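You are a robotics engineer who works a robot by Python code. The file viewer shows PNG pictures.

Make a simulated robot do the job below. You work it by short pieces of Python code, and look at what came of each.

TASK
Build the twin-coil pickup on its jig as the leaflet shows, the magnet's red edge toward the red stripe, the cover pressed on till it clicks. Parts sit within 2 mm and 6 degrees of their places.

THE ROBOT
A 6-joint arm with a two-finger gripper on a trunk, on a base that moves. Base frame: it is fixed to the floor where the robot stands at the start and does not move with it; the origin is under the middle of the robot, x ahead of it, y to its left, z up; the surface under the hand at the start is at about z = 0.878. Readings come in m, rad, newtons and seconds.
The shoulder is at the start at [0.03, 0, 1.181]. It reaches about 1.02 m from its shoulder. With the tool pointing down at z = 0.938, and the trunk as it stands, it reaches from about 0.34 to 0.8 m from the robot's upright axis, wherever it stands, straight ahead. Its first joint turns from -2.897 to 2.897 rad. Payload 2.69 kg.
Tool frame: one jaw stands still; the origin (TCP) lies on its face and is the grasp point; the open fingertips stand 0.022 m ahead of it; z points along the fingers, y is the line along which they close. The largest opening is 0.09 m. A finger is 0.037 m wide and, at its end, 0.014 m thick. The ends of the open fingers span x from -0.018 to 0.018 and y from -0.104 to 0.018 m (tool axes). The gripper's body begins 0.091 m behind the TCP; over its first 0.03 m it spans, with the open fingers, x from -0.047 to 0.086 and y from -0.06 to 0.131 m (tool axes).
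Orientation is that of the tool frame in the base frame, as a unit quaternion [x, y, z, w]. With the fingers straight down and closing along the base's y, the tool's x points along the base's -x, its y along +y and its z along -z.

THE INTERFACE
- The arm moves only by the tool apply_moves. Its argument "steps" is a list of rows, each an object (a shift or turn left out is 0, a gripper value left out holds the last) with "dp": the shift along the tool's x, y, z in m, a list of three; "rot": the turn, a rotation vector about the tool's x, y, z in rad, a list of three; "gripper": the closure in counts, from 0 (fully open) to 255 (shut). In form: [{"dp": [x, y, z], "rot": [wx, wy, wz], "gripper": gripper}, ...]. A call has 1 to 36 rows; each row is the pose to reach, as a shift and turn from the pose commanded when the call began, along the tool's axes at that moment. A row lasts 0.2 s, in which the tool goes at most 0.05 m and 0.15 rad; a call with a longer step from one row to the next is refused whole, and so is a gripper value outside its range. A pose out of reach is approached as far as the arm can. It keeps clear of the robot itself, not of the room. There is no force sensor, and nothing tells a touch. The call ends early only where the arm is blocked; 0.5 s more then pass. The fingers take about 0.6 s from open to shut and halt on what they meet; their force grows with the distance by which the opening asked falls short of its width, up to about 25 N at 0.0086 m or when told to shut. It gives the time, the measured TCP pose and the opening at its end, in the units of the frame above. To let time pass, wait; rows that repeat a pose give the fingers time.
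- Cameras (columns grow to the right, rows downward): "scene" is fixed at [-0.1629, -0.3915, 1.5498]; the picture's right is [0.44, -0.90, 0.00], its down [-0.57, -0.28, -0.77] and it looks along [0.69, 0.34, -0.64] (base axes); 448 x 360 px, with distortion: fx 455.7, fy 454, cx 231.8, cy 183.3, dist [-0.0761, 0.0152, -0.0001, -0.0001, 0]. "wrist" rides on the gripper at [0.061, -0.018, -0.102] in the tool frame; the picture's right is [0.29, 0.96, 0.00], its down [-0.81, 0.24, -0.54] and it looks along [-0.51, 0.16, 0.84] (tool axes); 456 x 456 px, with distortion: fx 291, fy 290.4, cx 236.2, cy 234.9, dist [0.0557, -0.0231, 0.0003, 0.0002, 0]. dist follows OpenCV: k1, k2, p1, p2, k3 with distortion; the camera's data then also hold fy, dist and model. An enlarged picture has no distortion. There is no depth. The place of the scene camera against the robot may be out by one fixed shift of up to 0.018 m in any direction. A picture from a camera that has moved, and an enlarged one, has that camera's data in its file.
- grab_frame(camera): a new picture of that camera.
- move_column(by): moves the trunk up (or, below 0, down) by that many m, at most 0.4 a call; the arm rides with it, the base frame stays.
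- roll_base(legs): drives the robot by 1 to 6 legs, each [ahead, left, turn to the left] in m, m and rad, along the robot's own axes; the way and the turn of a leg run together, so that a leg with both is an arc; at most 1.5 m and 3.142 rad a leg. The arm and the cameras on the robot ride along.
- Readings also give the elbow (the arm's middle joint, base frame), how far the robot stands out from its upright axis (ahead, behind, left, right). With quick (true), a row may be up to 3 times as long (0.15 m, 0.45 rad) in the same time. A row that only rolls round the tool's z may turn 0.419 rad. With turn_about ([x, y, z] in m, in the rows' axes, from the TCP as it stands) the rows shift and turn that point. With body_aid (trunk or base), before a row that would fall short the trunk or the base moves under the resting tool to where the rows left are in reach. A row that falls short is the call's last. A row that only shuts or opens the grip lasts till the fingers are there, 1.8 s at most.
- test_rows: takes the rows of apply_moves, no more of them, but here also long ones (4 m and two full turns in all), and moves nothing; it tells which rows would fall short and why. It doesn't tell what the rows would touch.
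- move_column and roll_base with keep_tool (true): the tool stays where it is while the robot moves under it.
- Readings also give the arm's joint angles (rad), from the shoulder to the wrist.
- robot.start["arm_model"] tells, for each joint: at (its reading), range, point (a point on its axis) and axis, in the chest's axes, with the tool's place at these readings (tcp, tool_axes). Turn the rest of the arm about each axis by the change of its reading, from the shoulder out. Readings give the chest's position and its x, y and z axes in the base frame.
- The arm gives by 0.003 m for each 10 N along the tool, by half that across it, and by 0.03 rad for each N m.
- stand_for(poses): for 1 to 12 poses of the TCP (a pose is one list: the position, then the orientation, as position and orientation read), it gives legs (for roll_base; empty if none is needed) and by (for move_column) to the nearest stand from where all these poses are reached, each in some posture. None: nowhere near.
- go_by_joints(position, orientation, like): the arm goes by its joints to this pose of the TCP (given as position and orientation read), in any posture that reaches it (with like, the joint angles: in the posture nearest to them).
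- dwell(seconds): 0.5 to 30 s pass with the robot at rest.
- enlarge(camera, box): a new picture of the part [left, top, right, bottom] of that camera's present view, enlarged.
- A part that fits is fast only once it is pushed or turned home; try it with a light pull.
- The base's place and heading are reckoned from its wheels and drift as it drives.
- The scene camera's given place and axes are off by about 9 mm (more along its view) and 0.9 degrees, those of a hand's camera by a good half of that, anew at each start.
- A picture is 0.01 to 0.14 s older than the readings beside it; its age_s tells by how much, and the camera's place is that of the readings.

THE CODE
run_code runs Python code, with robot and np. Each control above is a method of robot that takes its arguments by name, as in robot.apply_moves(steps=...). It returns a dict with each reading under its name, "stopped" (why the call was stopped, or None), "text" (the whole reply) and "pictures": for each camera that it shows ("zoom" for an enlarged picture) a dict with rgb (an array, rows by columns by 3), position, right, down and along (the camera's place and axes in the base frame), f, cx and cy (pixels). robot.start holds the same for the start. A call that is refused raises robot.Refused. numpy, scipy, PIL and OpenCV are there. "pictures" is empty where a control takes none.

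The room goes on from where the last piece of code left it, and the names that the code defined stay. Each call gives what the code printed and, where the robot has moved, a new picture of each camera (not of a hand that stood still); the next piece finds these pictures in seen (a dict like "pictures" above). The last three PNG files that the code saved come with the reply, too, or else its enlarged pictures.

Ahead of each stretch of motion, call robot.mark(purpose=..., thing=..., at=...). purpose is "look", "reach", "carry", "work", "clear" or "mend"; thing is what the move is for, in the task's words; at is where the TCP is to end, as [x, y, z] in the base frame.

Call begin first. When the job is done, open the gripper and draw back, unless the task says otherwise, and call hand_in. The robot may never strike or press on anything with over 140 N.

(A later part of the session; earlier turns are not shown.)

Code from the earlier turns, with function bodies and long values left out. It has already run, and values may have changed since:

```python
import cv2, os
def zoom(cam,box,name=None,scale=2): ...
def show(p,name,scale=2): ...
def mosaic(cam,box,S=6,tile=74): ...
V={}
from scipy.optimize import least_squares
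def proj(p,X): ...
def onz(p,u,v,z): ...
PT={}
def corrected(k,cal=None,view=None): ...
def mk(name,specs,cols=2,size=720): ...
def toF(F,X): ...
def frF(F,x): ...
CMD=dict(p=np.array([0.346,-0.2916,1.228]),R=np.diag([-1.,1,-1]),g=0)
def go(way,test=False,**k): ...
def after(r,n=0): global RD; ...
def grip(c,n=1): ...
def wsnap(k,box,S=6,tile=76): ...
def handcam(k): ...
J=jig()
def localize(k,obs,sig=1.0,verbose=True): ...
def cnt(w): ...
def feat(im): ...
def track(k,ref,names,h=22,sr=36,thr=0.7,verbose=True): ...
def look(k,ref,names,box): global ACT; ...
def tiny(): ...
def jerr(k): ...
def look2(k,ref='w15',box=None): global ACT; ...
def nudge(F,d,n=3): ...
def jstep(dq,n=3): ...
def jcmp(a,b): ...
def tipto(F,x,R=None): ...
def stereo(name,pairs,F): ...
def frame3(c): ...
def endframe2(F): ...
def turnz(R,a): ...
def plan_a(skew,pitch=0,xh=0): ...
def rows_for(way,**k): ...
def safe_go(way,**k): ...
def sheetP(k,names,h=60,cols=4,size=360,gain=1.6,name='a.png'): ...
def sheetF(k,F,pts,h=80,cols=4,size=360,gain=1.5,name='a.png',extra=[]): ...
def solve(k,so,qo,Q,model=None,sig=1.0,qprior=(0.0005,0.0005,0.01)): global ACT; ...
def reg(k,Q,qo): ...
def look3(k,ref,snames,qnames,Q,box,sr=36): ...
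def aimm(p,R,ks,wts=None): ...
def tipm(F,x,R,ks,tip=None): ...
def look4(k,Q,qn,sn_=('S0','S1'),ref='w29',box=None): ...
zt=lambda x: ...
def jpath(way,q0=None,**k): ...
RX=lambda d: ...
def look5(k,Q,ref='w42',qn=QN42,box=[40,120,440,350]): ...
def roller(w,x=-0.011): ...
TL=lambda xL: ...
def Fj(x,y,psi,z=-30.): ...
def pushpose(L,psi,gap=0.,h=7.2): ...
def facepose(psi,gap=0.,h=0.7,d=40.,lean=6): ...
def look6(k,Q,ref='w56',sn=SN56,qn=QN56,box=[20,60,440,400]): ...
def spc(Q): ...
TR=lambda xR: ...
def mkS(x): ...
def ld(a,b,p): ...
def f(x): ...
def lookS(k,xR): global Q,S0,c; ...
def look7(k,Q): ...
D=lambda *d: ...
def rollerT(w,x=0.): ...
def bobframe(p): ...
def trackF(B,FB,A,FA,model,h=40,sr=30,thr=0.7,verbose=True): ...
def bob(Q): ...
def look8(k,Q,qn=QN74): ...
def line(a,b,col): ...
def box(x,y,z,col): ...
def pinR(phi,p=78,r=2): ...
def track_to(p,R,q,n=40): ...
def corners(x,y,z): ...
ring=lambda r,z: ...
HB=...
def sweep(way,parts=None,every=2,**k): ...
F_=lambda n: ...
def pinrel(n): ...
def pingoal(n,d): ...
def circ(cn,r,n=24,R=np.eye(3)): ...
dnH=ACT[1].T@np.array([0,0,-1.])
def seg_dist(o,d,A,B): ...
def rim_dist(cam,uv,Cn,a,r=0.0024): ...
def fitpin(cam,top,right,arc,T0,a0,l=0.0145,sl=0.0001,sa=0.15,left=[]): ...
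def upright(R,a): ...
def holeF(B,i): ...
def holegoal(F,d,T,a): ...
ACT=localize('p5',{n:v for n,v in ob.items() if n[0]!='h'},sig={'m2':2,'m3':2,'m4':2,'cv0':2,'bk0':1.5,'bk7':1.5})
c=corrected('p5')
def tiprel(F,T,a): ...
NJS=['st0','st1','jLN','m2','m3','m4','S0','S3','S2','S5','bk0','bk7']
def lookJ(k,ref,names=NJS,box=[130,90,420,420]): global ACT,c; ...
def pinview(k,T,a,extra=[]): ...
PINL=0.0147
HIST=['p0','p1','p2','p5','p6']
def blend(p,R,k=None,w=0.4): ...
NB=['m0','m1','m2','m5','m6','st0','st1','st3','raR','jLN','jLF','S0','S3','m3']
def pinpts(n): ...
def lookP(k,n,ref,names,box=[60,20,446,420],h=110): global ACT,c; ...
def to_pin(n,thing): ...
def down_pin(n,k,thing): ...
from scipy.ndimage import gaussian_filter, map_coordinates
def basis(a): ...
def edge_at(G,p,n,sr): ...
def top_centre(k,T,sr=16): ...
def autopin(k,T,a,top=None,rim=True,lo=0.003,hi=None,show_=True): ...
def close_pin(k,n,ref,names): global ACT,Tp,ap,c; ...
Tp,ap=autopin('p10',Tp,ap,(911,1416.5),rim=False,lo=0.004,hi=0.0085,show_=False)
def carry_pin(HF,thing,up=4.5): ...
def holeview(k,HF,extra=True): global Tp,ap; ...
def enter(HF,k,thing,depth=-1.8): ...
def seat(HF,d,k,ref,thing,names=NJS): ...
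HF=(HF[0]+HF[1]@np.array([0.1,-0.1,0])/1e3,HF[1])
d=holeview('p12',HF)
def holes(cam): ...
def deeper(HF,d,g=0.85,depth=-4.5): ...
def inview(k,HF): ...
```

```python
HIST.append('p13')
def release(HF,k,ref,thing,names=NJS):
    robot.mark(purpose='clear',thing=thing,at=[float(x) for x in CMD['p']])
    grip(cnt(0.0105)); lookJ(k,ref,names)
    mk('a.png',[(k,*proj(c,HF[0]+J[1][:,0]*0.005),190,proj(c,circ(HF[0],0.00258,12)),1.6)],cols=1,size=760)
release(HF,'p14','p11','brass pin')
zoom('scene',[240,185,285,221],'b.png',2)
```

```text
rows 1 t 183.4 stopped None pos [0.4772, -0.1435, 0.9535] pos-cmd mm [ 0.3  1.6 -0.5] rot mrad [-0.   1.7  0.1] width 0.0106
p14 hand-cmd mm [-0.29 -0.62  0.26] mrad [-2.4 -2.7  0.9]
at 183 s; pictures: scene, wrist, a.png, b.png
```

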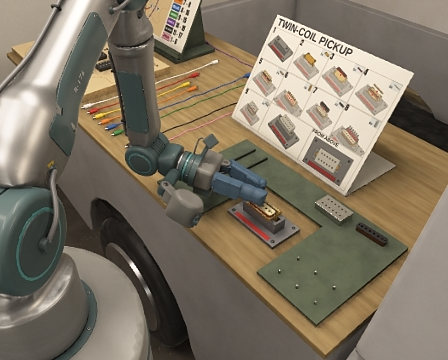

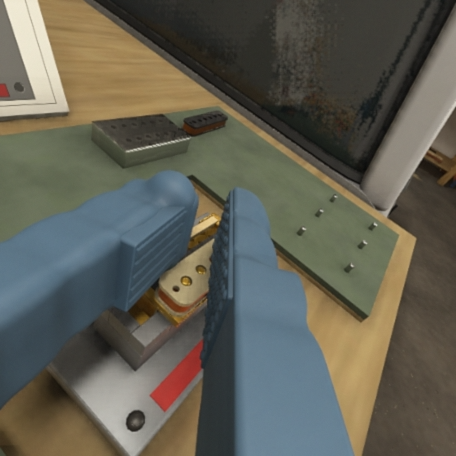

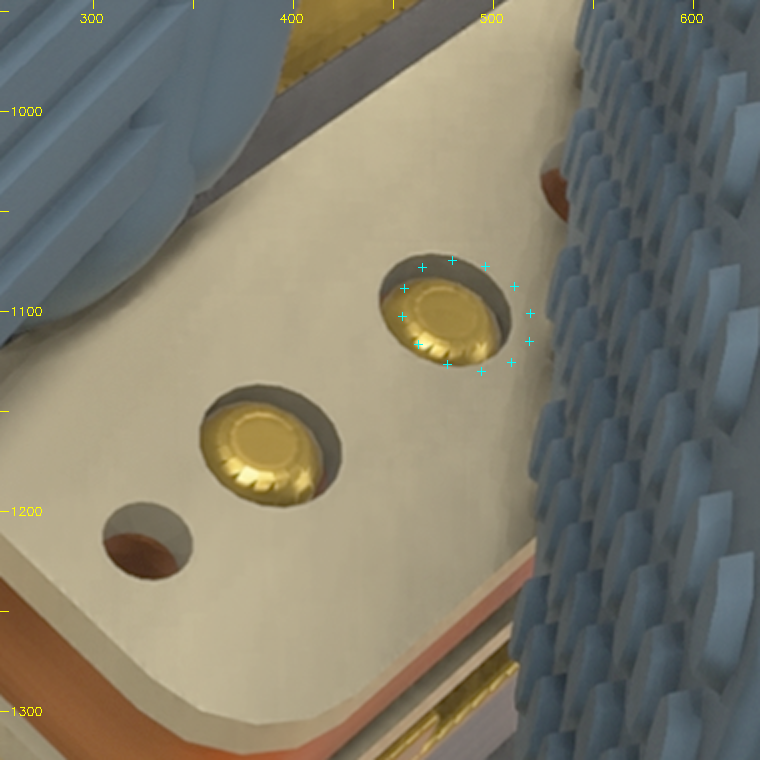

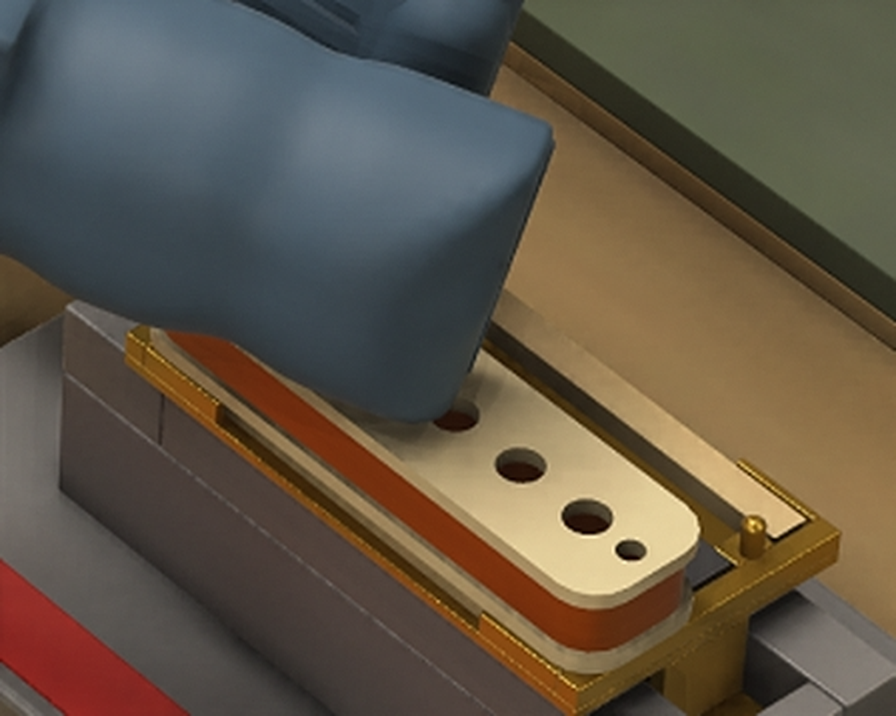

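```python
def rimfit(k,cn,r=0.00258,angs=None,thr=14):
    cam=corrected(k); G=gaussian_filter(V[k]['rgb'].astype(float),(1,1,0)); cn=cn.copy()
    for it,(lo,hi) in enumerate(((0.55,1.5),(0.75,1.3),(0.8,1.25))):
        E=[]
        for t in (np.linspace(0,2*np.pi,28,endpoint=False) if angs is None else np.radians(angs)):
            f_=np.linspace(hi,lo,80); X=cn+np.outer(f_*r,HF[1]@[np.cos(t),np.sin(t),0]); P=proj(cam,X)
            s=np.array([map_coordinates(G[...,ch],[P[:,1],P[:,0]],order=1) for ch in range(3)]).T
            g=np.linalg.norm(np.gradient(s,axis=0),axis=1); big=np.where(g>max(0.35*g.max(),0.3))[0]
            if len(big)==0: continue
            i=big[0]
            while i+1<len(g) and g[i+1]>g[i]: i+=1
            E.append(X[i])
        E=np.array(E); s=least_squares(lambda x:(np.linalg.norm(E[:,:2]-cn[:2]-x/1e3,axis=1)-r)*1e4,[0,0],loss='cauchy'); cn[:2]+=s.x/1e3
    return cn,float(np.median(np.abs(s.fun))/10)
for i,r in ((0,0.00155),(1,0.00258),(2,0.00258)):
    X,e=rimfit('p14',PT['h%d'%i]+J[1]@np.array([0,-0.7,0])/1e3,r); print(i,((X-PT['h%d'%i])@J[1]*1e3).round(2),round(e,2))
DH=X-PT['h2']
to_pin('B5','brass pin')
d=lookP('p15','B5','p8',NB)
```

```text
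0 [ 0.4  -0.63  0.  ] 0.02
1 [ 0.39 -0.64  0.  ] 0.03
2 [ 0.36 -0.65  0.  ] 0.04
rows 10 t 186.4 stopped None pos [0.4586, -0.0165, 0.9156] pos-cmd mm [-0.   0.9  0.9] rot mrad [-0.5 -0.8 -2.9] width 0.0106
loc [0.45 0.34 2.01 4.47 2.84 2.28] res {'m2': 0.8, 'm5': 29.8, 'st0': 0.6, 'st1': 0.6, 'st3': 1.1, 'jLN': 1.4, 'jLF': 1.3, 'S0': 2.0, 'S3': 0.4}
p15 hand-cmd mm [-0.44  1.64  1.33] mrad [3.  0.  0.5]
pinch point from pin top: back 1.76, to fixed side 2.28, up 6.70 turn deg [ 0.08 -0.29  0.21]
at 186 s; pictures: scene, wrist, a.png
```

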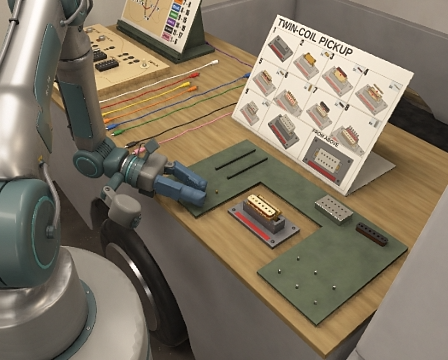

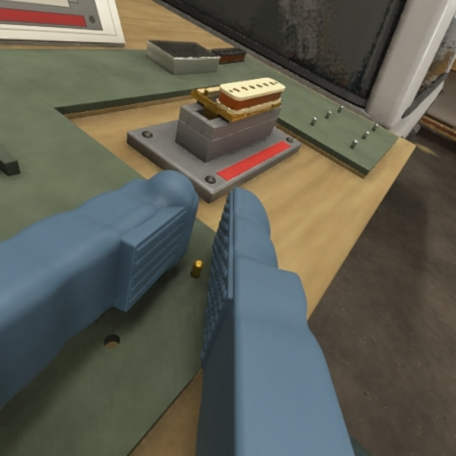

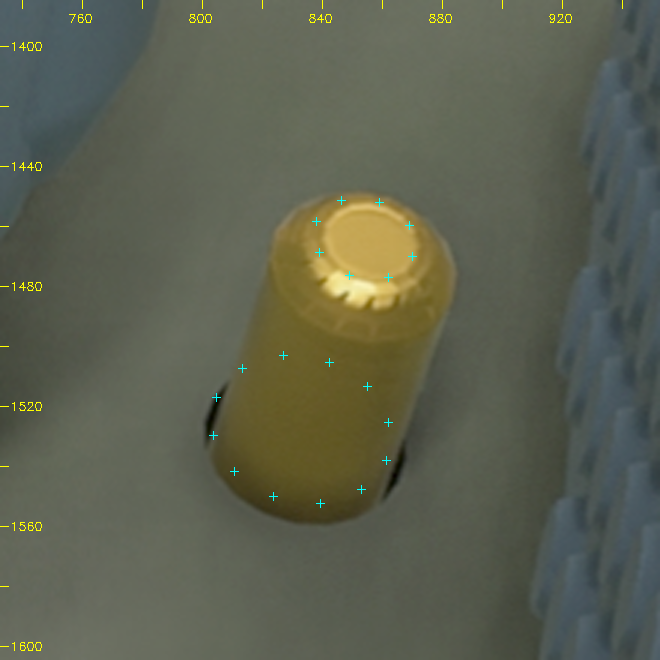

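```python
NB=['m1','m2','m6','st0','st1','st3','raR','jLN','jLF','S0','S3','m3']
KN=[16]
def nk(): KN[0]+=1; return 'p%d'%KN[0]
def close_pin(k,n,ref,names):
    global Tp,ap,ACT,c
    grip(cnt(0.0015)); wsnap(k,[60,20,446,420]); ACT=localize(k,track(k,ref,names,verbose=False),verbose=False); c=corrected(k); pinrel(n)
    T=toF(ACT,PT[n]); T[1]=-0.0016; u=top_centre(k,T,12); T=toF(ACT,onz(c,*u,PT[n][2]))
    a=dnH+[0,-0.05,0]
    Tp,ap=autopin(k,T,a/np.linalg.norm(a),u,rim=False,lo=0.004,hi=0.008)
def take(n,kh,thing,names):
    down_pin(n,kh,thing); k=nk(); d=lookP(k,n,kh,names)
    for t in range(3):
        HIST.append(k)
        if abs(d[0])<1.05 and -0.75<d[1]<0.6 and d[2]<-0.45: close_pin(nk(),n,k,names); return True
        if t==2: return False
        go([(*blend(*pingoal(n,[0,0,-1.1]),k,0.5),None,0.001)]); k=nk(); d=lookP(k,n,kh,names)
print(take('B5','p15','brass pin',NB))
```

```text
rows 5 t 187.7 stopped None pos [0.4613, -0.0162, 0.9096] pos-cmd mm [0.2 1.5 2.3] rot mrad [1.5 2.1 1.3] width 0.0106
loc [-0.53 -1.45  2.28  0.95  1.02  1.  ] res {'m2': 0.6, 'st0': 0.2, 'st1': 0.4, 'st3': 0.5, 'jLN': 0.2, 'S0': 0.8, 'S3': 0.3}
p17 hand-cmd mm [-0.97 -0.07  1.65] mrad [ 2.5 -0.6  1.4]
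pinch point from pin top: back -0.63, to fixed side 0.75, up -0.41 turn deg [ 0.01 -0.12  0.15]
rows 2 t 188.4 stopped None pos [0.4601, -0.0159, 0.9075] pos-cmd mm [-1.3  1.1  0.5] rot mrad [-0.  -0.   2.3] width 0.0106
loc [-0.49 -0.82  2.49  2.74  0.57  1.91] res {'m2': 0.9, 'st0': 0.4, 'st1': 0.7, 'st3': 0.9, 'jLN': 0.9, 'S0': 1.2, 'S3': 0.5}
p18 hand-cmd mm [-1.02 -0.64  1.77] mrad [ 2.2 -0.5  2.3]
pinch point from pin top: back -0.55, to fixed side 0.44, up -0.59 turn deg [ 0.02 -0.09  0.13]
rows 1 t 189.1 stopped None pos [0.4605, -0.0161, 0.9075] pos-cmd mm [-0.9  0.9  0.5] rot mrad [1.7 3.9 4.7] width 0.0048
p19 hand-cmd mm [-0.78 -0.57  1.47] mrad [2.1 2.1 2.8]
pinch point from pin top: back -0.52, to fixed side 0.23, up -0.89 turn deg [ 0.17 -0.11  0.15]
pin res [ 1.   0.3  1.3  0.8  0.6  0.3 -0.1 -0.6 -1.1 -0.  -0. ] top [-10.68  -1.86   2.18] tilt side -0.9 along -0.0 deg
True
at 189 s; pictures: scene, wrist, a.png
```

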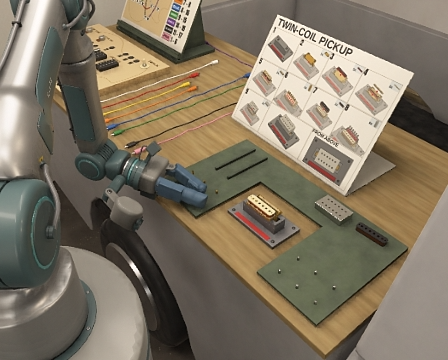

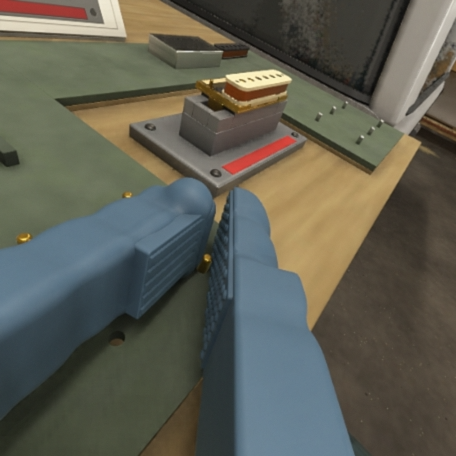

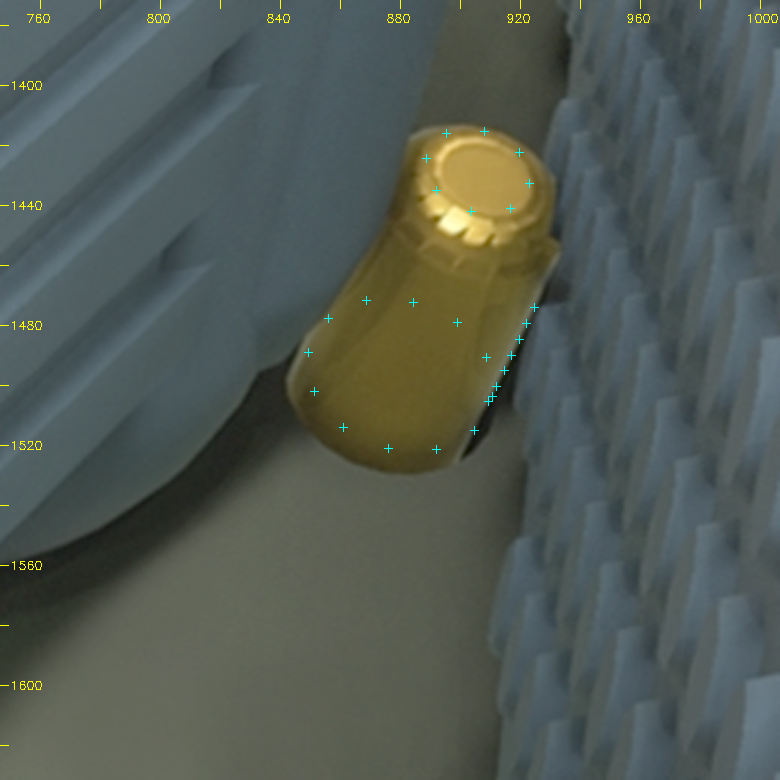

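```python
Tp=toF(ACT,onz(c,908,1430.5,PT['B5'][2])); ap=dnH+[0,-0.06,0]; ap/=np.linalg.norm(ap)
HF=(PT['h3']+DH,HF[1])
carry_pin(HF,'brass pin',up=3.5)
kh=nk(); lookJ(kh,'p11'); d=holeview(kh,HF)
X,e=rimfit(kh,PT['h2']+DH); print('last hole',((X-PT['h2']-DH)@J[1]*1e3).round(2),e)
```

```text
rows 11 t 192.5 stopped None pos [0.4713, -0.1532, 0.9631] pos-cmd mm [-1.9  0.9  0.2] rot mrad [-3.3 -3.9 -1.3] width 0.0047
p20 hand-cmd mm [-1.25 -0.83  0.4 ] mrad [-2.7 -6.8 -2.2]
pin res [ 3.   0.6  0.7  0.5  0.5  0.4  0.2  0.1 -0.1  0.3  0.2  0.1 -0.2  0.1 -0.2 -0.5 -0.1  0.1] top [-10.71  -1.45   2.05] tilt side -4.0 along 0.8 deg
pin tip from hole: back -1.01 side 0.85 up 2.99; tilt back -1.0 side -0.8 deg
last hole [0.13 0.05 0.  ] 0.04425902554636477
at 193 s; pictures: scene, wrist, a.png
```

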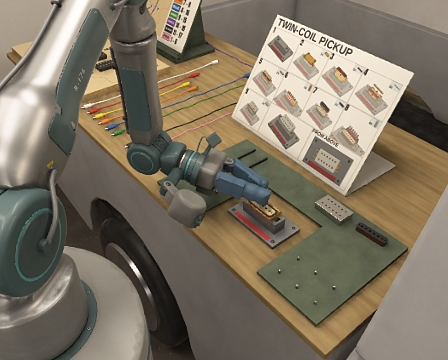

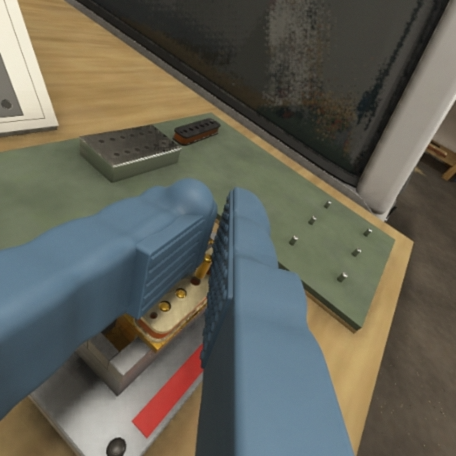

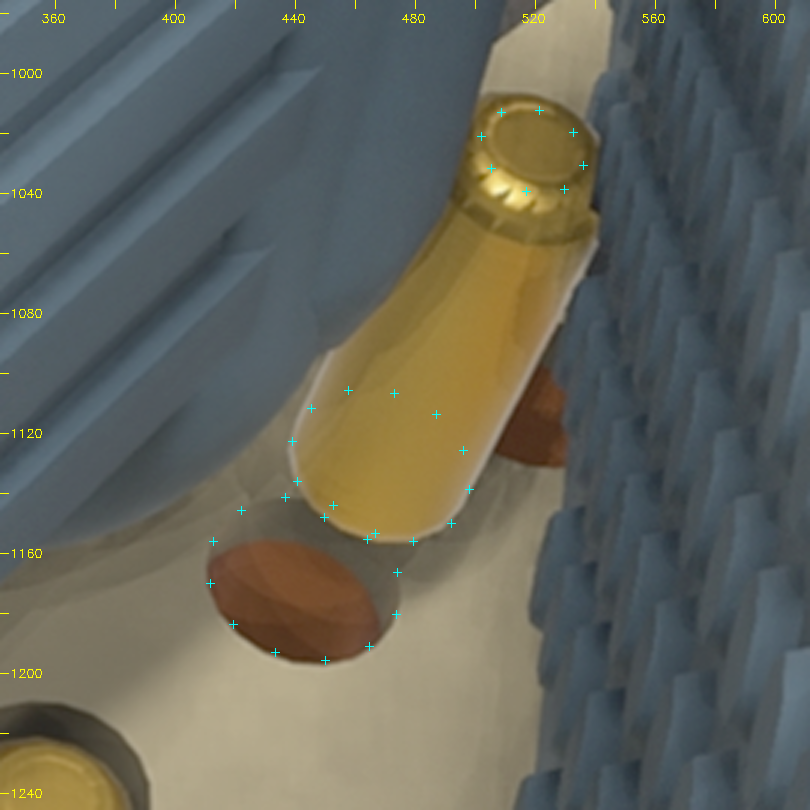

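```python
HF=(HF[0]+X-PT['h2']-DH,HF[1])
enter(HF,kh,'brass pin')
k=nk(); lookJ(k,kh); d=tiprel(HF,Tp,ap); inview(k,HF)
```

```text
rows 4 t 193.5 stopped None pos [0.4739, -0.1516, 0.9574] pos-cmd mm [-0.   2.1 -0.5] rot mrad [-1.6 -1.1 -0.1] width 0.0047
p21 hand-cmd mm [-0.52 -0.24  0.47] mrad [-1.8 -2.3 -2.1]
pin tip from hole: back 0.01 side -0.31 up -2.00; tilt back 0.0 side 0.1 deg
at 194 s; pictures: scene, wrist, a.png
```

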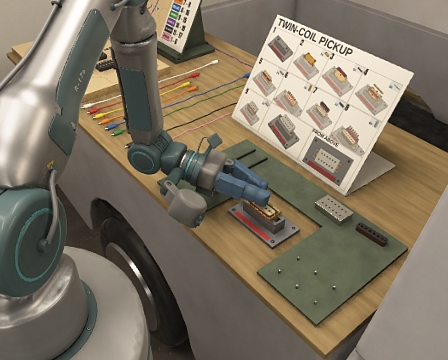

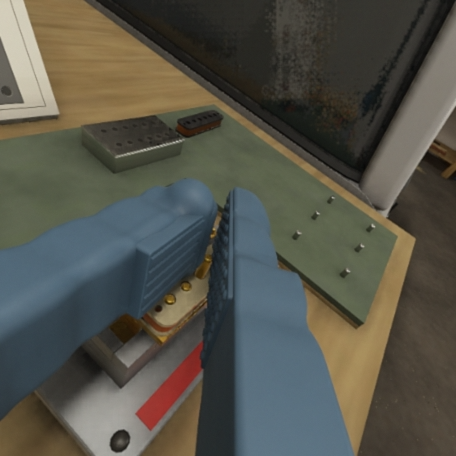

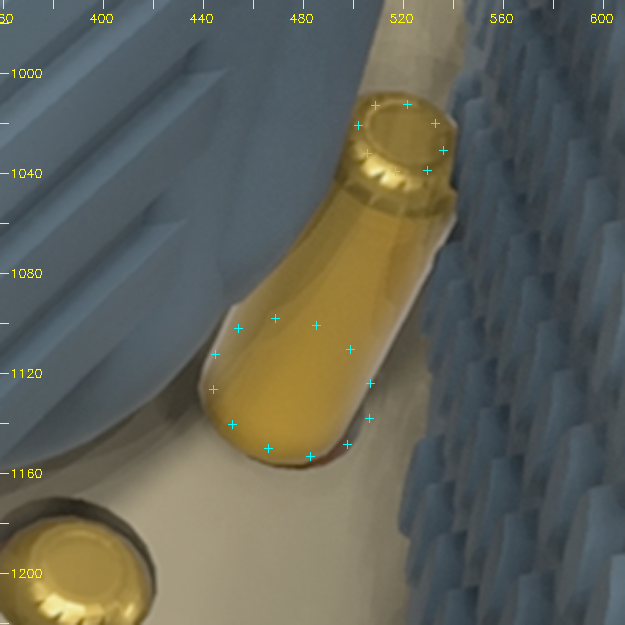

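```python
def finish(HF,k,kh,thing,hn,names=NJS):
    global DH
    HIST.append(k)
    go([(*blend(*holegoal(HF,[0,0,-4.4],Tp,ap),k,0.3),None,0.0015)])
    k2=nk(); release(HF,k2,kh,thing,names); HIST.append(k2)
    X,e=rimfit(k2,HF[0]); DH=X-PT[hn]; print('hole now',(DH@J[1]*1e3).round(2),round(e,2))
finish(HF,k,kh,'brass pin','h3')
```

```text
rows 3 t 194.4 stopped None pos [0.4745, -0.1501, 0.9558] pos-cmd mm [0.8 3.9 0.6] rot mrad [-1.1  0.5  0.2] width 0.0047
rows 1 t 195.2 stopped None pos [0.4742, -0.1528, 0.9556] pos-cmd mm [0.5 1.2 0.4] rot mrad [-1.1  2.3  2.4] width 0.0105
p22 hand-cmd mm [-0.98 -0.08  0.18] mrad [-1.8  0.1 -1.8]
hole now [ 1.22 -0.41  0.  ] 0.03
at 195 s; pictures: scene, wrist, a.png
```

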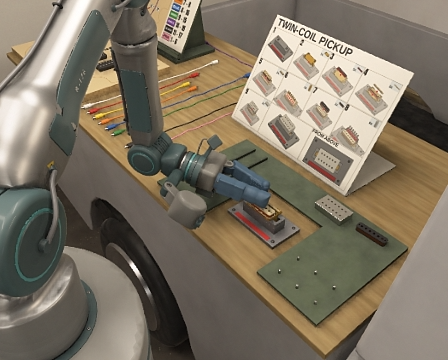

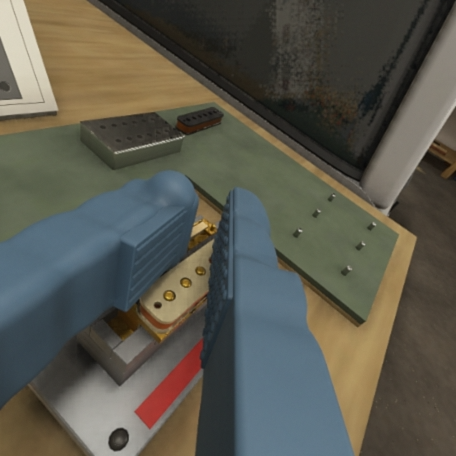

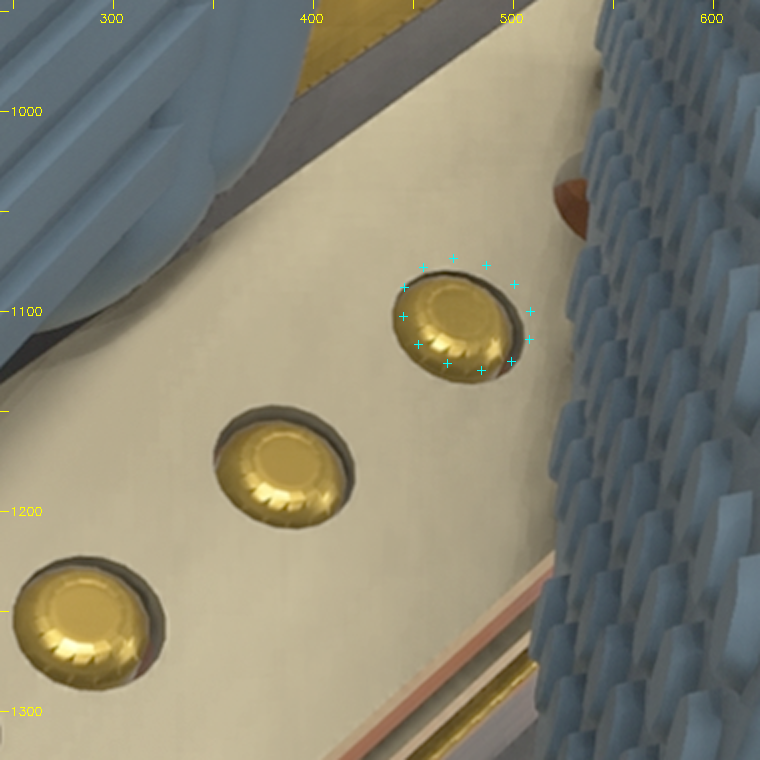

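```python
to_pin('B0','brass pin')
kp=nk(); d=lookP(kp,'B0','p0',NB+['B2','m5'])
```

```text
rows 13 t 198.9 stopped None pos [0.5415, 0.0454, 0.9164] pos-cmd mm [0.2 1.4 1.9] rot mrad [2.3 1.4 0.3] width 0.0105
loc [-0.14 -1.35  0.43 -1.74 -0.28 -0.21] res {'m1': 0.9, 'm2': 4.6, 'm6': 1.2, 'st0': 0.9, 'st1': 2.4, 'st3': 1.2, 'raR': 1.6, 'jLN': 0.9, 'jLF': 1.8, 'S0': 0.2, 'S3': 0.9, 'B2': 1.7, 'm5': 1.9}
p23 hand-cmd mm [-1.21 -0.57  1.12] mrad [-0.  -0.9 -3.7]
pinch point from pin top: back -0.53, to fixed side 3.03, up 6.22 turn deg [ 0.07 -0.05 -0.21]
at 199 s; pictures: scene, wrist, a.png
```

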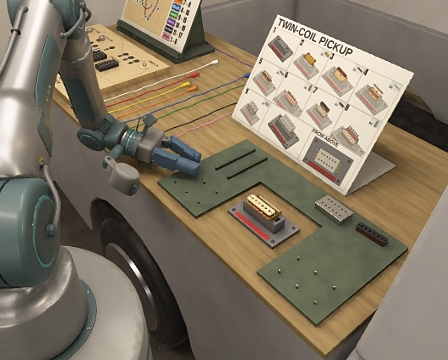

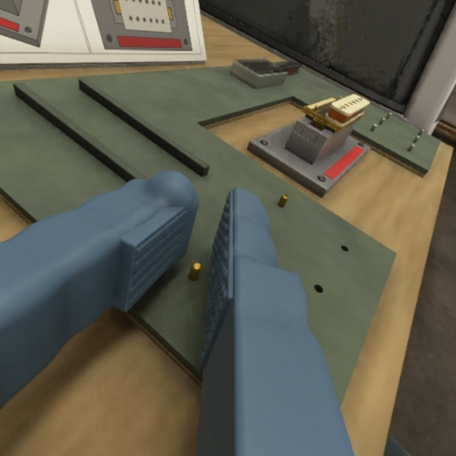

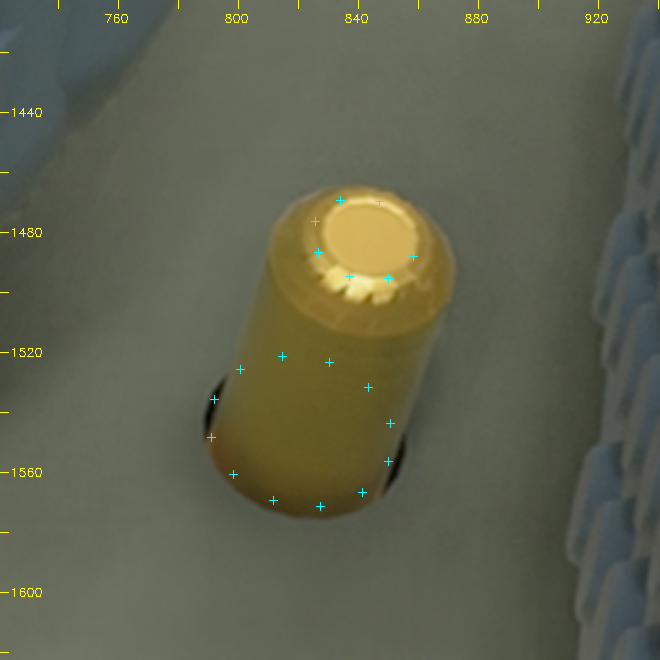

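```python
_tc=top_centre
def top_centre(k,T,sr=16): return _tc(k,T,sr)+[1.5,2.1]
print(take('B0',kp,'brass pin',NB+['B2']))
```

```text
rows 5 t 200.3 stopped None pos [0.5446, 0.0476, 0.9086] pos-cmd mm [0.7 2.8 1.3] rot mrad [ 0.9  2.3 -3.4] width 0.0105
loc [-0.38 -1.21  0.77 -0.06 -0.94 -0.41] res {'m1': 0.2, 'm2': 0.8, 'm6': 0.2, 'st0': 0.1, 'st1': 0.4, 'st3': 0.7, 'raR': 0.3, 'jLN': 0.4, 'jLF': 0.2, 'S0': 0.5, 'S3': 0.2, 'm3': 1.7, 'B2': 0.5}
p24 hand-cmd mm [-0.32 -0.84  0.84] mrad [ 0.   0.4 -5.6]
pinch point from pin top: back -0.64, to fixed side -0.47, up -1.24 turn deg [ 0.1  -0.03 -0.22]
rows 1 t 201.1 stopped None pos [0.5445, 0.0471, 0.9085] pos-cmd mm [0.6 2.3 1.2] rot mrad [ 1.8  1.4 -4.6] width 0.0048
p25 hand-cmd mm [-0.19 -1.5   0.62] mrad [-1.3  2.3 -6. ]
pinch point from pin top: back -1.33, to fixed side -0.46, up -1.47 turn deg [ 0.23  0.03 -0.24]
pin res [-0.2 -0.1 -0.4 -0.2  0.1  0.1  0.1  0.1  0.1  0.  -0. ] top [-10.37  -1.86   0.89] tilt side -0.2 along -0.0 deg
True
at 201 s; pictures: scene, wrist, a.png
```

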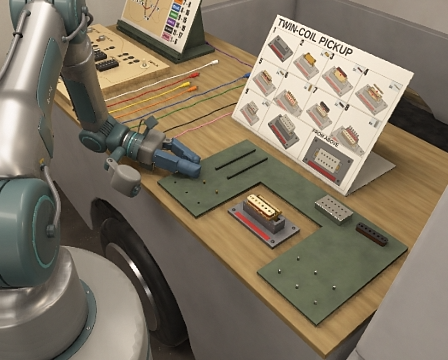

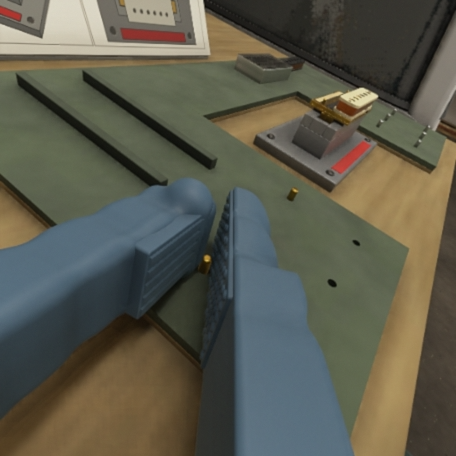

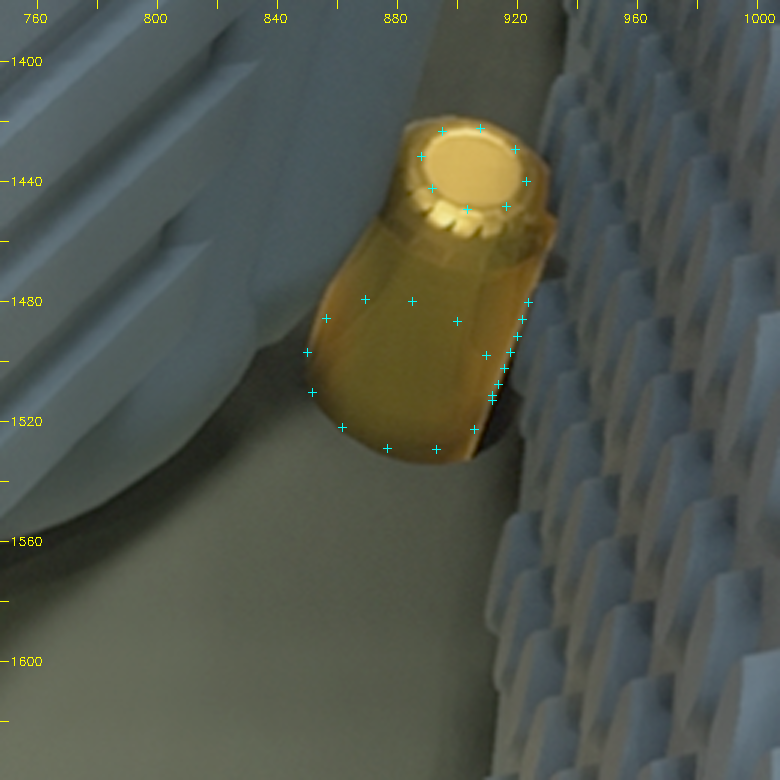

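```python
def to_hole(hn,prev,ref,thing,names=NJS):
    global HF,ap,kh
    ap=dnH+[0,0.5*((ap-dnH)[1]-0.06),0]; ap/=np.linalg.norm(ap)
    HF=(PT[hn]+DH,HF[1]); carry_pin(HF,thing,up=3.5)
    kh=nk(); lookJ(kh,ref,names)
    if prev:
        X,e=rimfit(kh,PT[prev]+DH); dd=X-PT[prev]-DH; print('last hole',(dd@J[1]*1e3).round(2),round(e,2))
        if e<0.08 and np.linalg.norm(dd)<0.0006: HF=(HF[0]+dd,HF[1])
    return holeview(kh,HF)
kprev=kh
d=to_hole('h4','h3',kprev,'brass pin')
```

```text
rows 15 t 204.7 stopped None pos [0.4674, -0.1632, 0.962] pos-cmd mm [-1.9 -0.2 -0.3] rot mrad [-4.   1.4 -3.8] width 0.0048
p26 hand-cmd mm [-1.99 -1.3   0.14] mrad [-3.9 -0.5 -4. ]
last hole [ 0.11 -0.04  0.  ] 0.04
pin res [ 3.1  0.5 -0.2  1.   1.5  1.1  0.6  0.2 -0.5  0.8  0.2  0.1  0.1 -0.5 -0.3 -0.4 -0.1  0. ] top [-10.36  -1.63   0.9 ] tilt side -3.5 along 0.2 deg
pin tip from hole: back -1.11 side 1.29 up 2.68; tilt back -0.5 side -1.5 deg
at 205 s; pictures: scene, wrist, a.png
```

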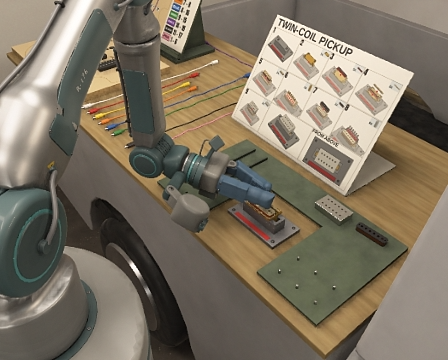

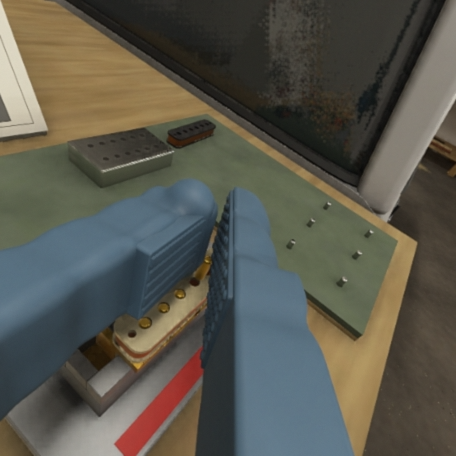

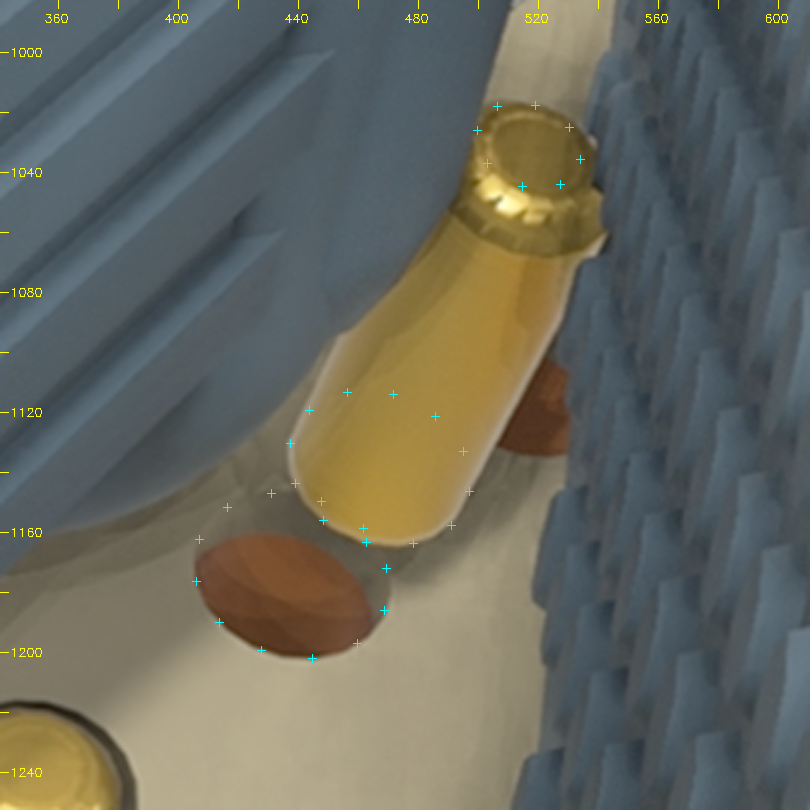

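```python
HIST=['p1','p2','p6','p9','p12','p13','p17','p18','p21','p22','p24']
def blend(p,R,k=None,w=0.15):
    ks=[h for h in HIST if h!=k][-12:]; wt=[(1-w)/len(ks)]*len(ks)
    return aimm(p,R,ks+[k],wt+[w]) if k else aimm(p,R,ks)
def enter(HF,k,thing,depth=-1.8):
    way=[(*blend(*holegoal(HF,[0,0,1.2],Tp,ap),k),None,0.0015),(*blend(*holegoal(HF,[0,0,depth],Tp,ap),k),None,0.0015)]
    robot.mark(purpose='carry',thing=thing,at=[float(x) for x in way[-1][0]]); go(way)
def down_pin(n,k,thing):
    way=[(*blend(*pingoal(n,[0.2,1.1,1.5]),k),None,0.003),(*blend(*pingoal(n,[0.2,0.0,-1.15]),k),None,0.0015)]
    robot.mark(purpose='reach',thing=thing,at=[float(x) for x in way[-1][0]]); go(way)
enter(HF,kh,'brass pin')
k=nk(); lookJ(k,kh); d=tiprel(HF,Tp,ap); inview(k,HF)
```

```text
rows 4 t 205.6 stopped None pos [0.4707, -0.1618, 0.9586] pos-cmd mm [0.9 1.  1.4] rot mrad [ 0.6 -4.3 -1.5] width 0.0048
p27 hand-cmd mm [-0.87 -1.33  1.64] mrad [-0.8 -6.2 -5.2]
pin tip from hole: back -1.01 side 0.26 up -0.88; tilt back -0.0 side -0.3 deg
at 206 s; pictures: scene, wrist, a.png
```

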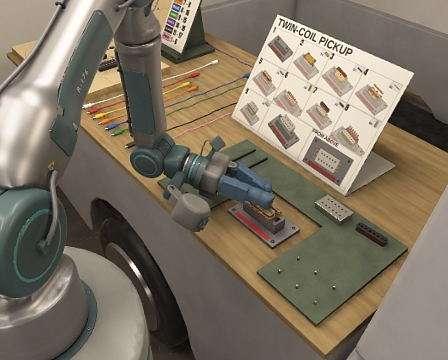

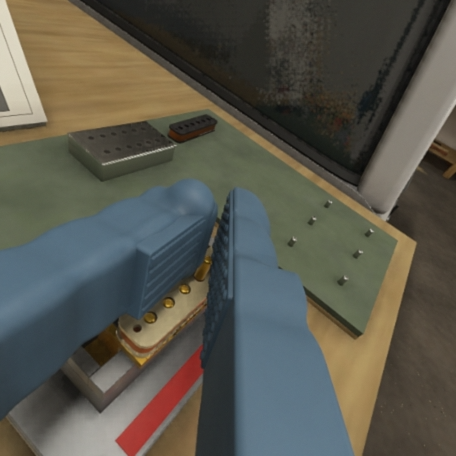

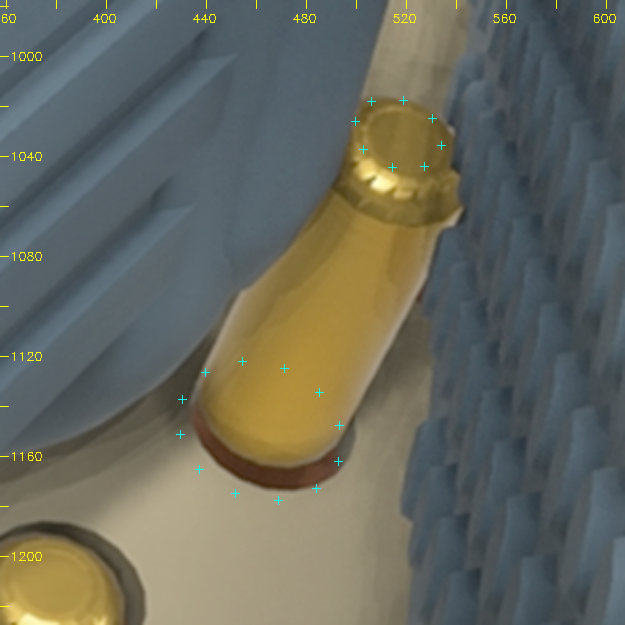

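```python
def finish(HF,k,kh,thing,hn,names=NJS):
    global DH
    HIST.append(k); d=toF(HF,frF(ACT,Tp+ap*PINL))*1e3
    way=[(*blend(*holegoal(HF,[0,0,-4.4],Tp,ap),k,0.35),None,0.0015)]
    if np.hypot(*d[:2])>0.6: way.insert(0,(way[0][0]+[0,0,(4.0+d[2])/1e3*0.8],way[0][1],None,0.001))
    go(way); k1=nk(); lookJ(k1,kh,names); d=tiprel(HF,Tp,ap); HIST.append(k1)
    u0=proj(handcam(k1),Tp); A=V[k]['rgb']; B=V[k1]['rgb']; ua=np.round(proj(handcam(k),Tp)).astype(int); ub=np.round(u0).astype(int)
    cc=cv2.matchTemplate(B[ub[1]-50:ub[1]+50,ub[0]-40:ub[0]+40],A[ua[1]-18:ua[1]+26,ua[0]-14:ua[0]+18],cv2.TM_CCOEFF_NORMED); j,i=np.unravel_index(cc.argmax(),cc.shape); slip=(i-26,j-32); print('slip px',slip,round(float(cc.max()),2))
    if d[2]>-2.8 or np.hypot(*slip)>8: inview(k1,HF); return False
    k2=nk(); release(HF,k2,kh,thing,names)
    X,e=rimfit(k2,HF[0]); DH=X-PT[hn]; print('hole now',(DH@J[1]*1e3).round(2),round(e,2)); return True
finish(HF,k,kh,'brass pin','h4')
```

```text
rows 3 t 206.8 stopped None pos [0.4694, -0.1614, 0.9536] pos-cmd mm [-0.3  1.2 -0.6] rot mrad [-3.4  1.1  2.7] width 0.0048
p28 hand-cmd mm [-0.44 -1.23 -0.02] mrad [-3.6 -0.4  0.4]
pin tip from hole: back -0.77 side 0.07 up -5.55; tilt back -0.1 side 0.2 deg
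slip px (np.int64(0), np.int64(0)) 0.99
rows 1 t 207.3 stopped None pos [0.4696, -0.1616, 0.9535] pos-cmd mm [-0.1  1.  -0.7] rot mrad [-3.6  3.3  1. ] width 0.0108
p29 hand-cmd mm [-0.23 -1.27 -0.17] mrad [-4.   0.2  0.2]
hole now [ 0.65 -0.75  0.  ] 0.04
at 207 s; pictures: scene, wrist, a.png
```

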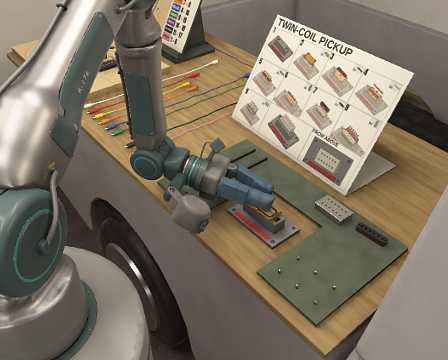

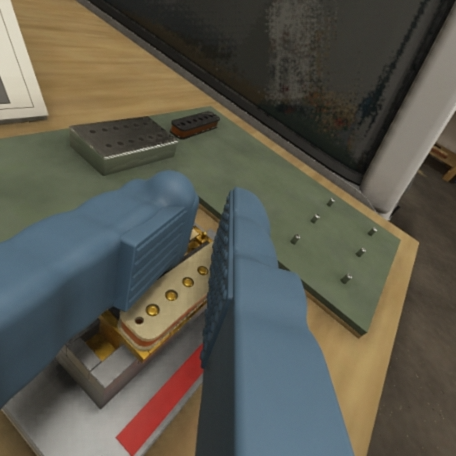

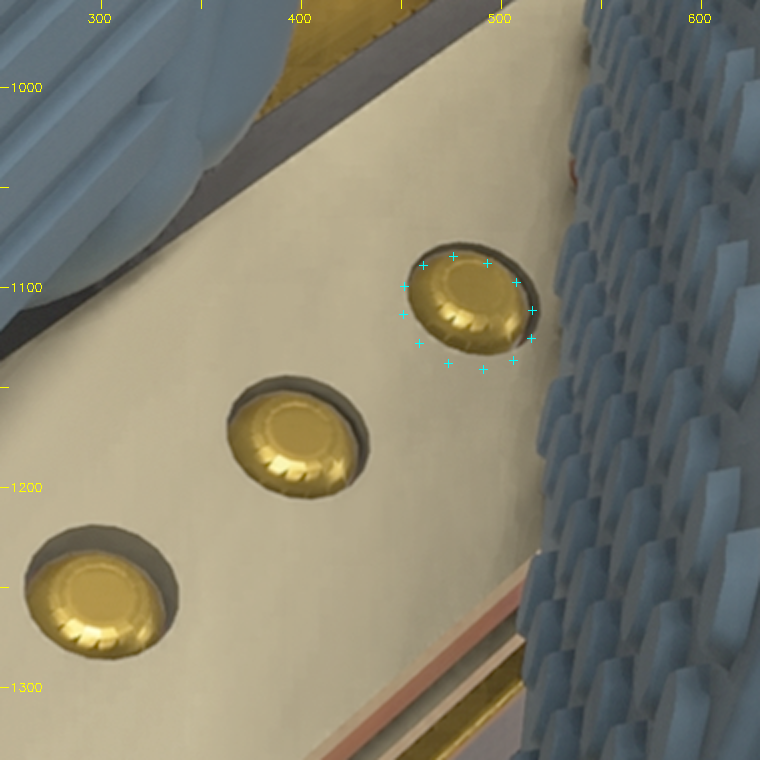

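```python
kprev=kh
to_pin('B1','brass pin')
kp0=kp; kp=nk(); d=lookP(kp,'B1',kp0,NB+['B2'])
```

```text
rows 12 t 210.0 stopped None pos [0.5219, 0.0048, 0.9163] pos-cmd mm [-0.9  1.3  1.7] rot mrad [ 0.2 -0.6  2.3] width 0.0108
loc [-1.01 -0.2   2.73 -0.53  0.14 -1.46] res {'m1': 0.1, 'm2': 0.9, 'm6': 0.5, 'st0': 0.4, 'st1': 0.2, 'st3': 0.4, 'jLN': 0.5, 'jLF': 0.5, 'S0': 0.6, 'S3': 0.6, 'm3': 1.7}
p30 hand-cmd mm [-0.9  -0.36  2.26] mrad [ 0.1 -3.8 -2.7]
pinch point from pin top: back 0.06, to fixed side 2.76, up 7.43 turn deg [-0.13 -0.04 -0.04]
at 210 s; pictures: scene, wrist, a.png
```

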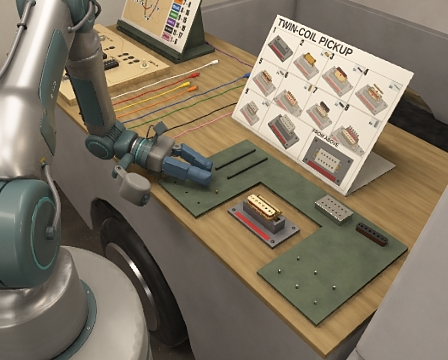

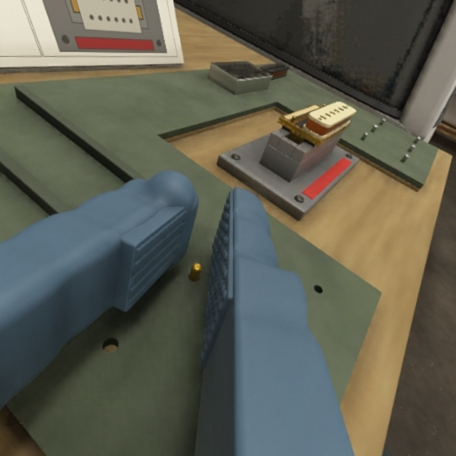

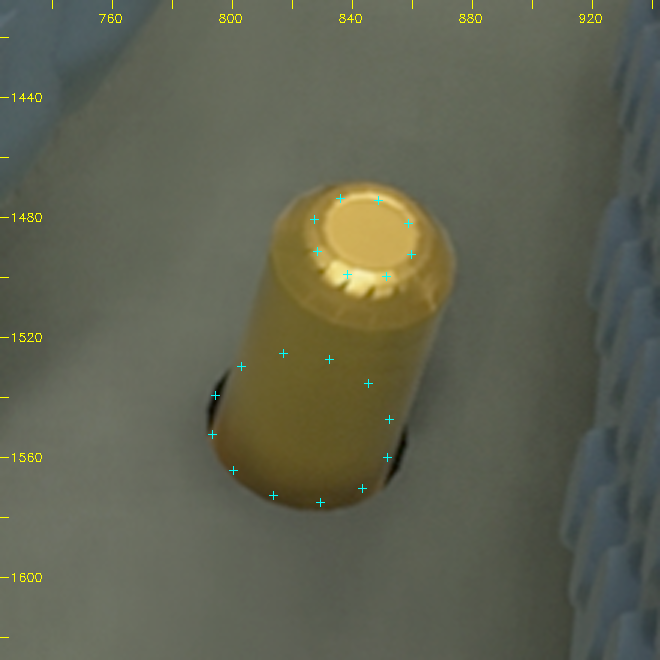

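```python
print(take('B1',kp,'brass pin',NB))
```

```text
rows 5 t 211.3 stopped None pos [0.5235, 0.0041, 0.9091] pos-cmd mm [-1.7 -0.   1.9] rot mrad [32.1  9.   9. ] width 0.0108
loc [ 0.22 -2.56  1.57 -3.59 -1.46 -3.34] res {'m1': 0.5, 'm2': 0.3, 'm6': 0.6, 'st0': 0.1, 'st1': 0.2, 'st3': 0.4, 'jLN': 0.3, 'jLF': 0.6, 'S0': 0.1, 'S3': 0.4}
p31 hand-cmd mm [-2.01 -1.42  3.23] mrad [29.4  5.1  3.4]
pinch point from pin top: back -0.21, to fixed side 1.63, up 1.02 turn deg [ 0.07 -1.78  0.32]
rows 2 t 211.9 stopped None pos [0.524, 0.0043, 0.9093] pos-cmd mm [-1.9 -0.2  3. ] rot mrad [43.8 17.  17.2] width 0.0108
loc [-1.31 -0.7   0.89 -2.09 -1.16 -1.45] res {'m1': 0.3, 'm2': 0.1, 'm6': 0.3, 'st0': 0.1, 'st1': 0.4, 'st3': 0.2, 'jLN': 0.2, 'jLF': 0.2, 'S0': 0.1, 'S3': 0.3}
p32 hand-cmd mm [-1.97 -1.48  4.17] mrad [44.1 13.8 11.3]
pinch point from pin top: back -0.06, to fixed side 0.88, up 1.03 turn deg [ 0.35 -1.82  0.61]
rows 2 t 212.5 stopped None pos [0.5243, 0.0053, 0.9115] pos-cmd mm [-1.7  0.7  5.8] rot mrad [49.3 20.9 16.4] width 0.0108
loc [-0.5  -1.13  0.65  3.46 -3.84 -0.03] res {'m1': 0.3, 'm2': 0.4, 'm6': 0.3, 'st0': 0.1, 'st1': 0.4, 'st3': 0.4, 'jLN': 0.1, 'jLF': 0.3, 'S0': 0.5, 'S3': 0.0}
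p33 hand-cmd mm [-2.21 -1.62  4.65] mrad [53.2 13.8 15.4]
pinch point from pin top: back -0.07, to fixed side 1.01, up 0.93 turn deg [ 0.08 -1.79  0.59]
False
at 212 s; pictures: scene, wrist, a.png
```

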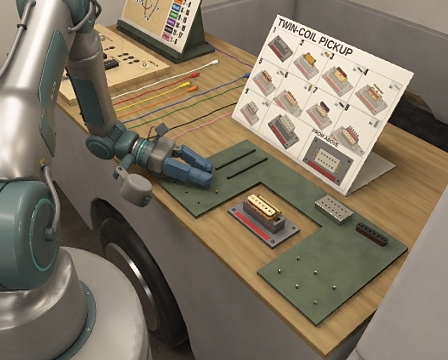

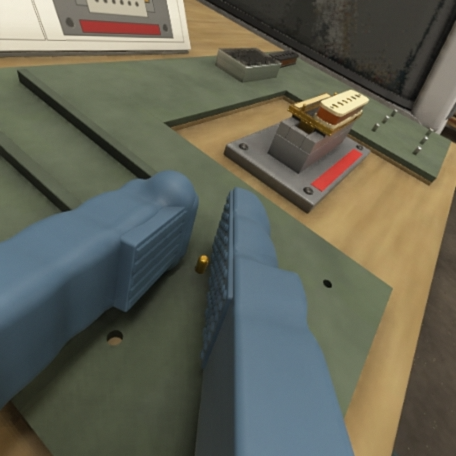

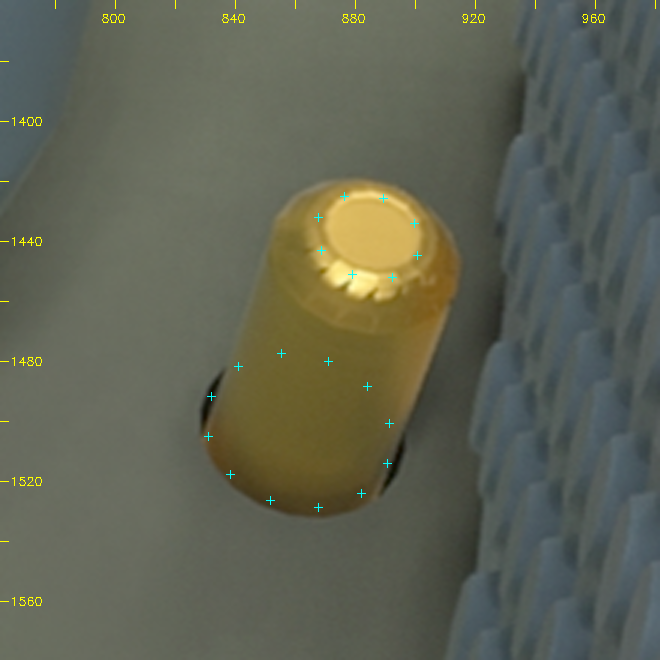

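```python
print(RD['text'][:1200]); print(RD['joint angles'])
V['s8']=mosaic('scene',[70,110,230,220],4,110); show(V['s8'],'a.png',2)
for n,P in HB.items():
    X=(ACT[0]+P@ACT[1].T-J[0])@J[1]*1e3; print(n,X[np.argsort(X[:,2])[:4]].round().astype(int).tolist())
```

```text
time: 212.5
position: [0.5243, 0.0053, 0.9115]
orientation: [0.604, -0.503, 0.468, 0.404]
gripper_width: 0.0108
joint angles: [-0.473, 1.122, 0.0, 1.778, -1.218, 1.412, -0.248]
elbow: [0.3724, 0.1761, 1.3202]
joints allow a turn about the tool's z of: [3.142, -2.618]
trunk travel left (down, up): [-0.25, 0.29]
robot x, y, heading: [-0.0012, 0.0024, 0.001]
stands out: [0.57, 0.27, 0.285, 0.27]
chest position: [0.0009, 0.0012, 1.1812]
chest axes: [[1.0, 0.0, -0.0015], [0.0, 1.0, -0.0006], [0.0015, 0.0006, 1.0]]
[-0.473, 1.122, 0.0, 1.778, -1.218, 1.412, -0.248]
fixed [[156, 19, -31], [146, 34, -31], [244, 78, -5], [235, 93, -5]]
moving [[215, -50, -29], [168, 21, -28], [278, 28, -6], [264, 49, -5]]
body [[280, 29, -12], [233, 100, -11], [324, 58, 1], [277, 129, 1]]
blob [[204, 153, -32], [178, 191, -32], [260, 190, -16], [234, 228, -15]]
cam [[256, 43, 57], [234, 76, 57], [288, 64, 67], [266, 97, 67]]
wrist [[341, 142, -18], [356, 117, -10], [293, 110, -10], [324, 165, -10]]
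at 212 s; pictures: a.png
```

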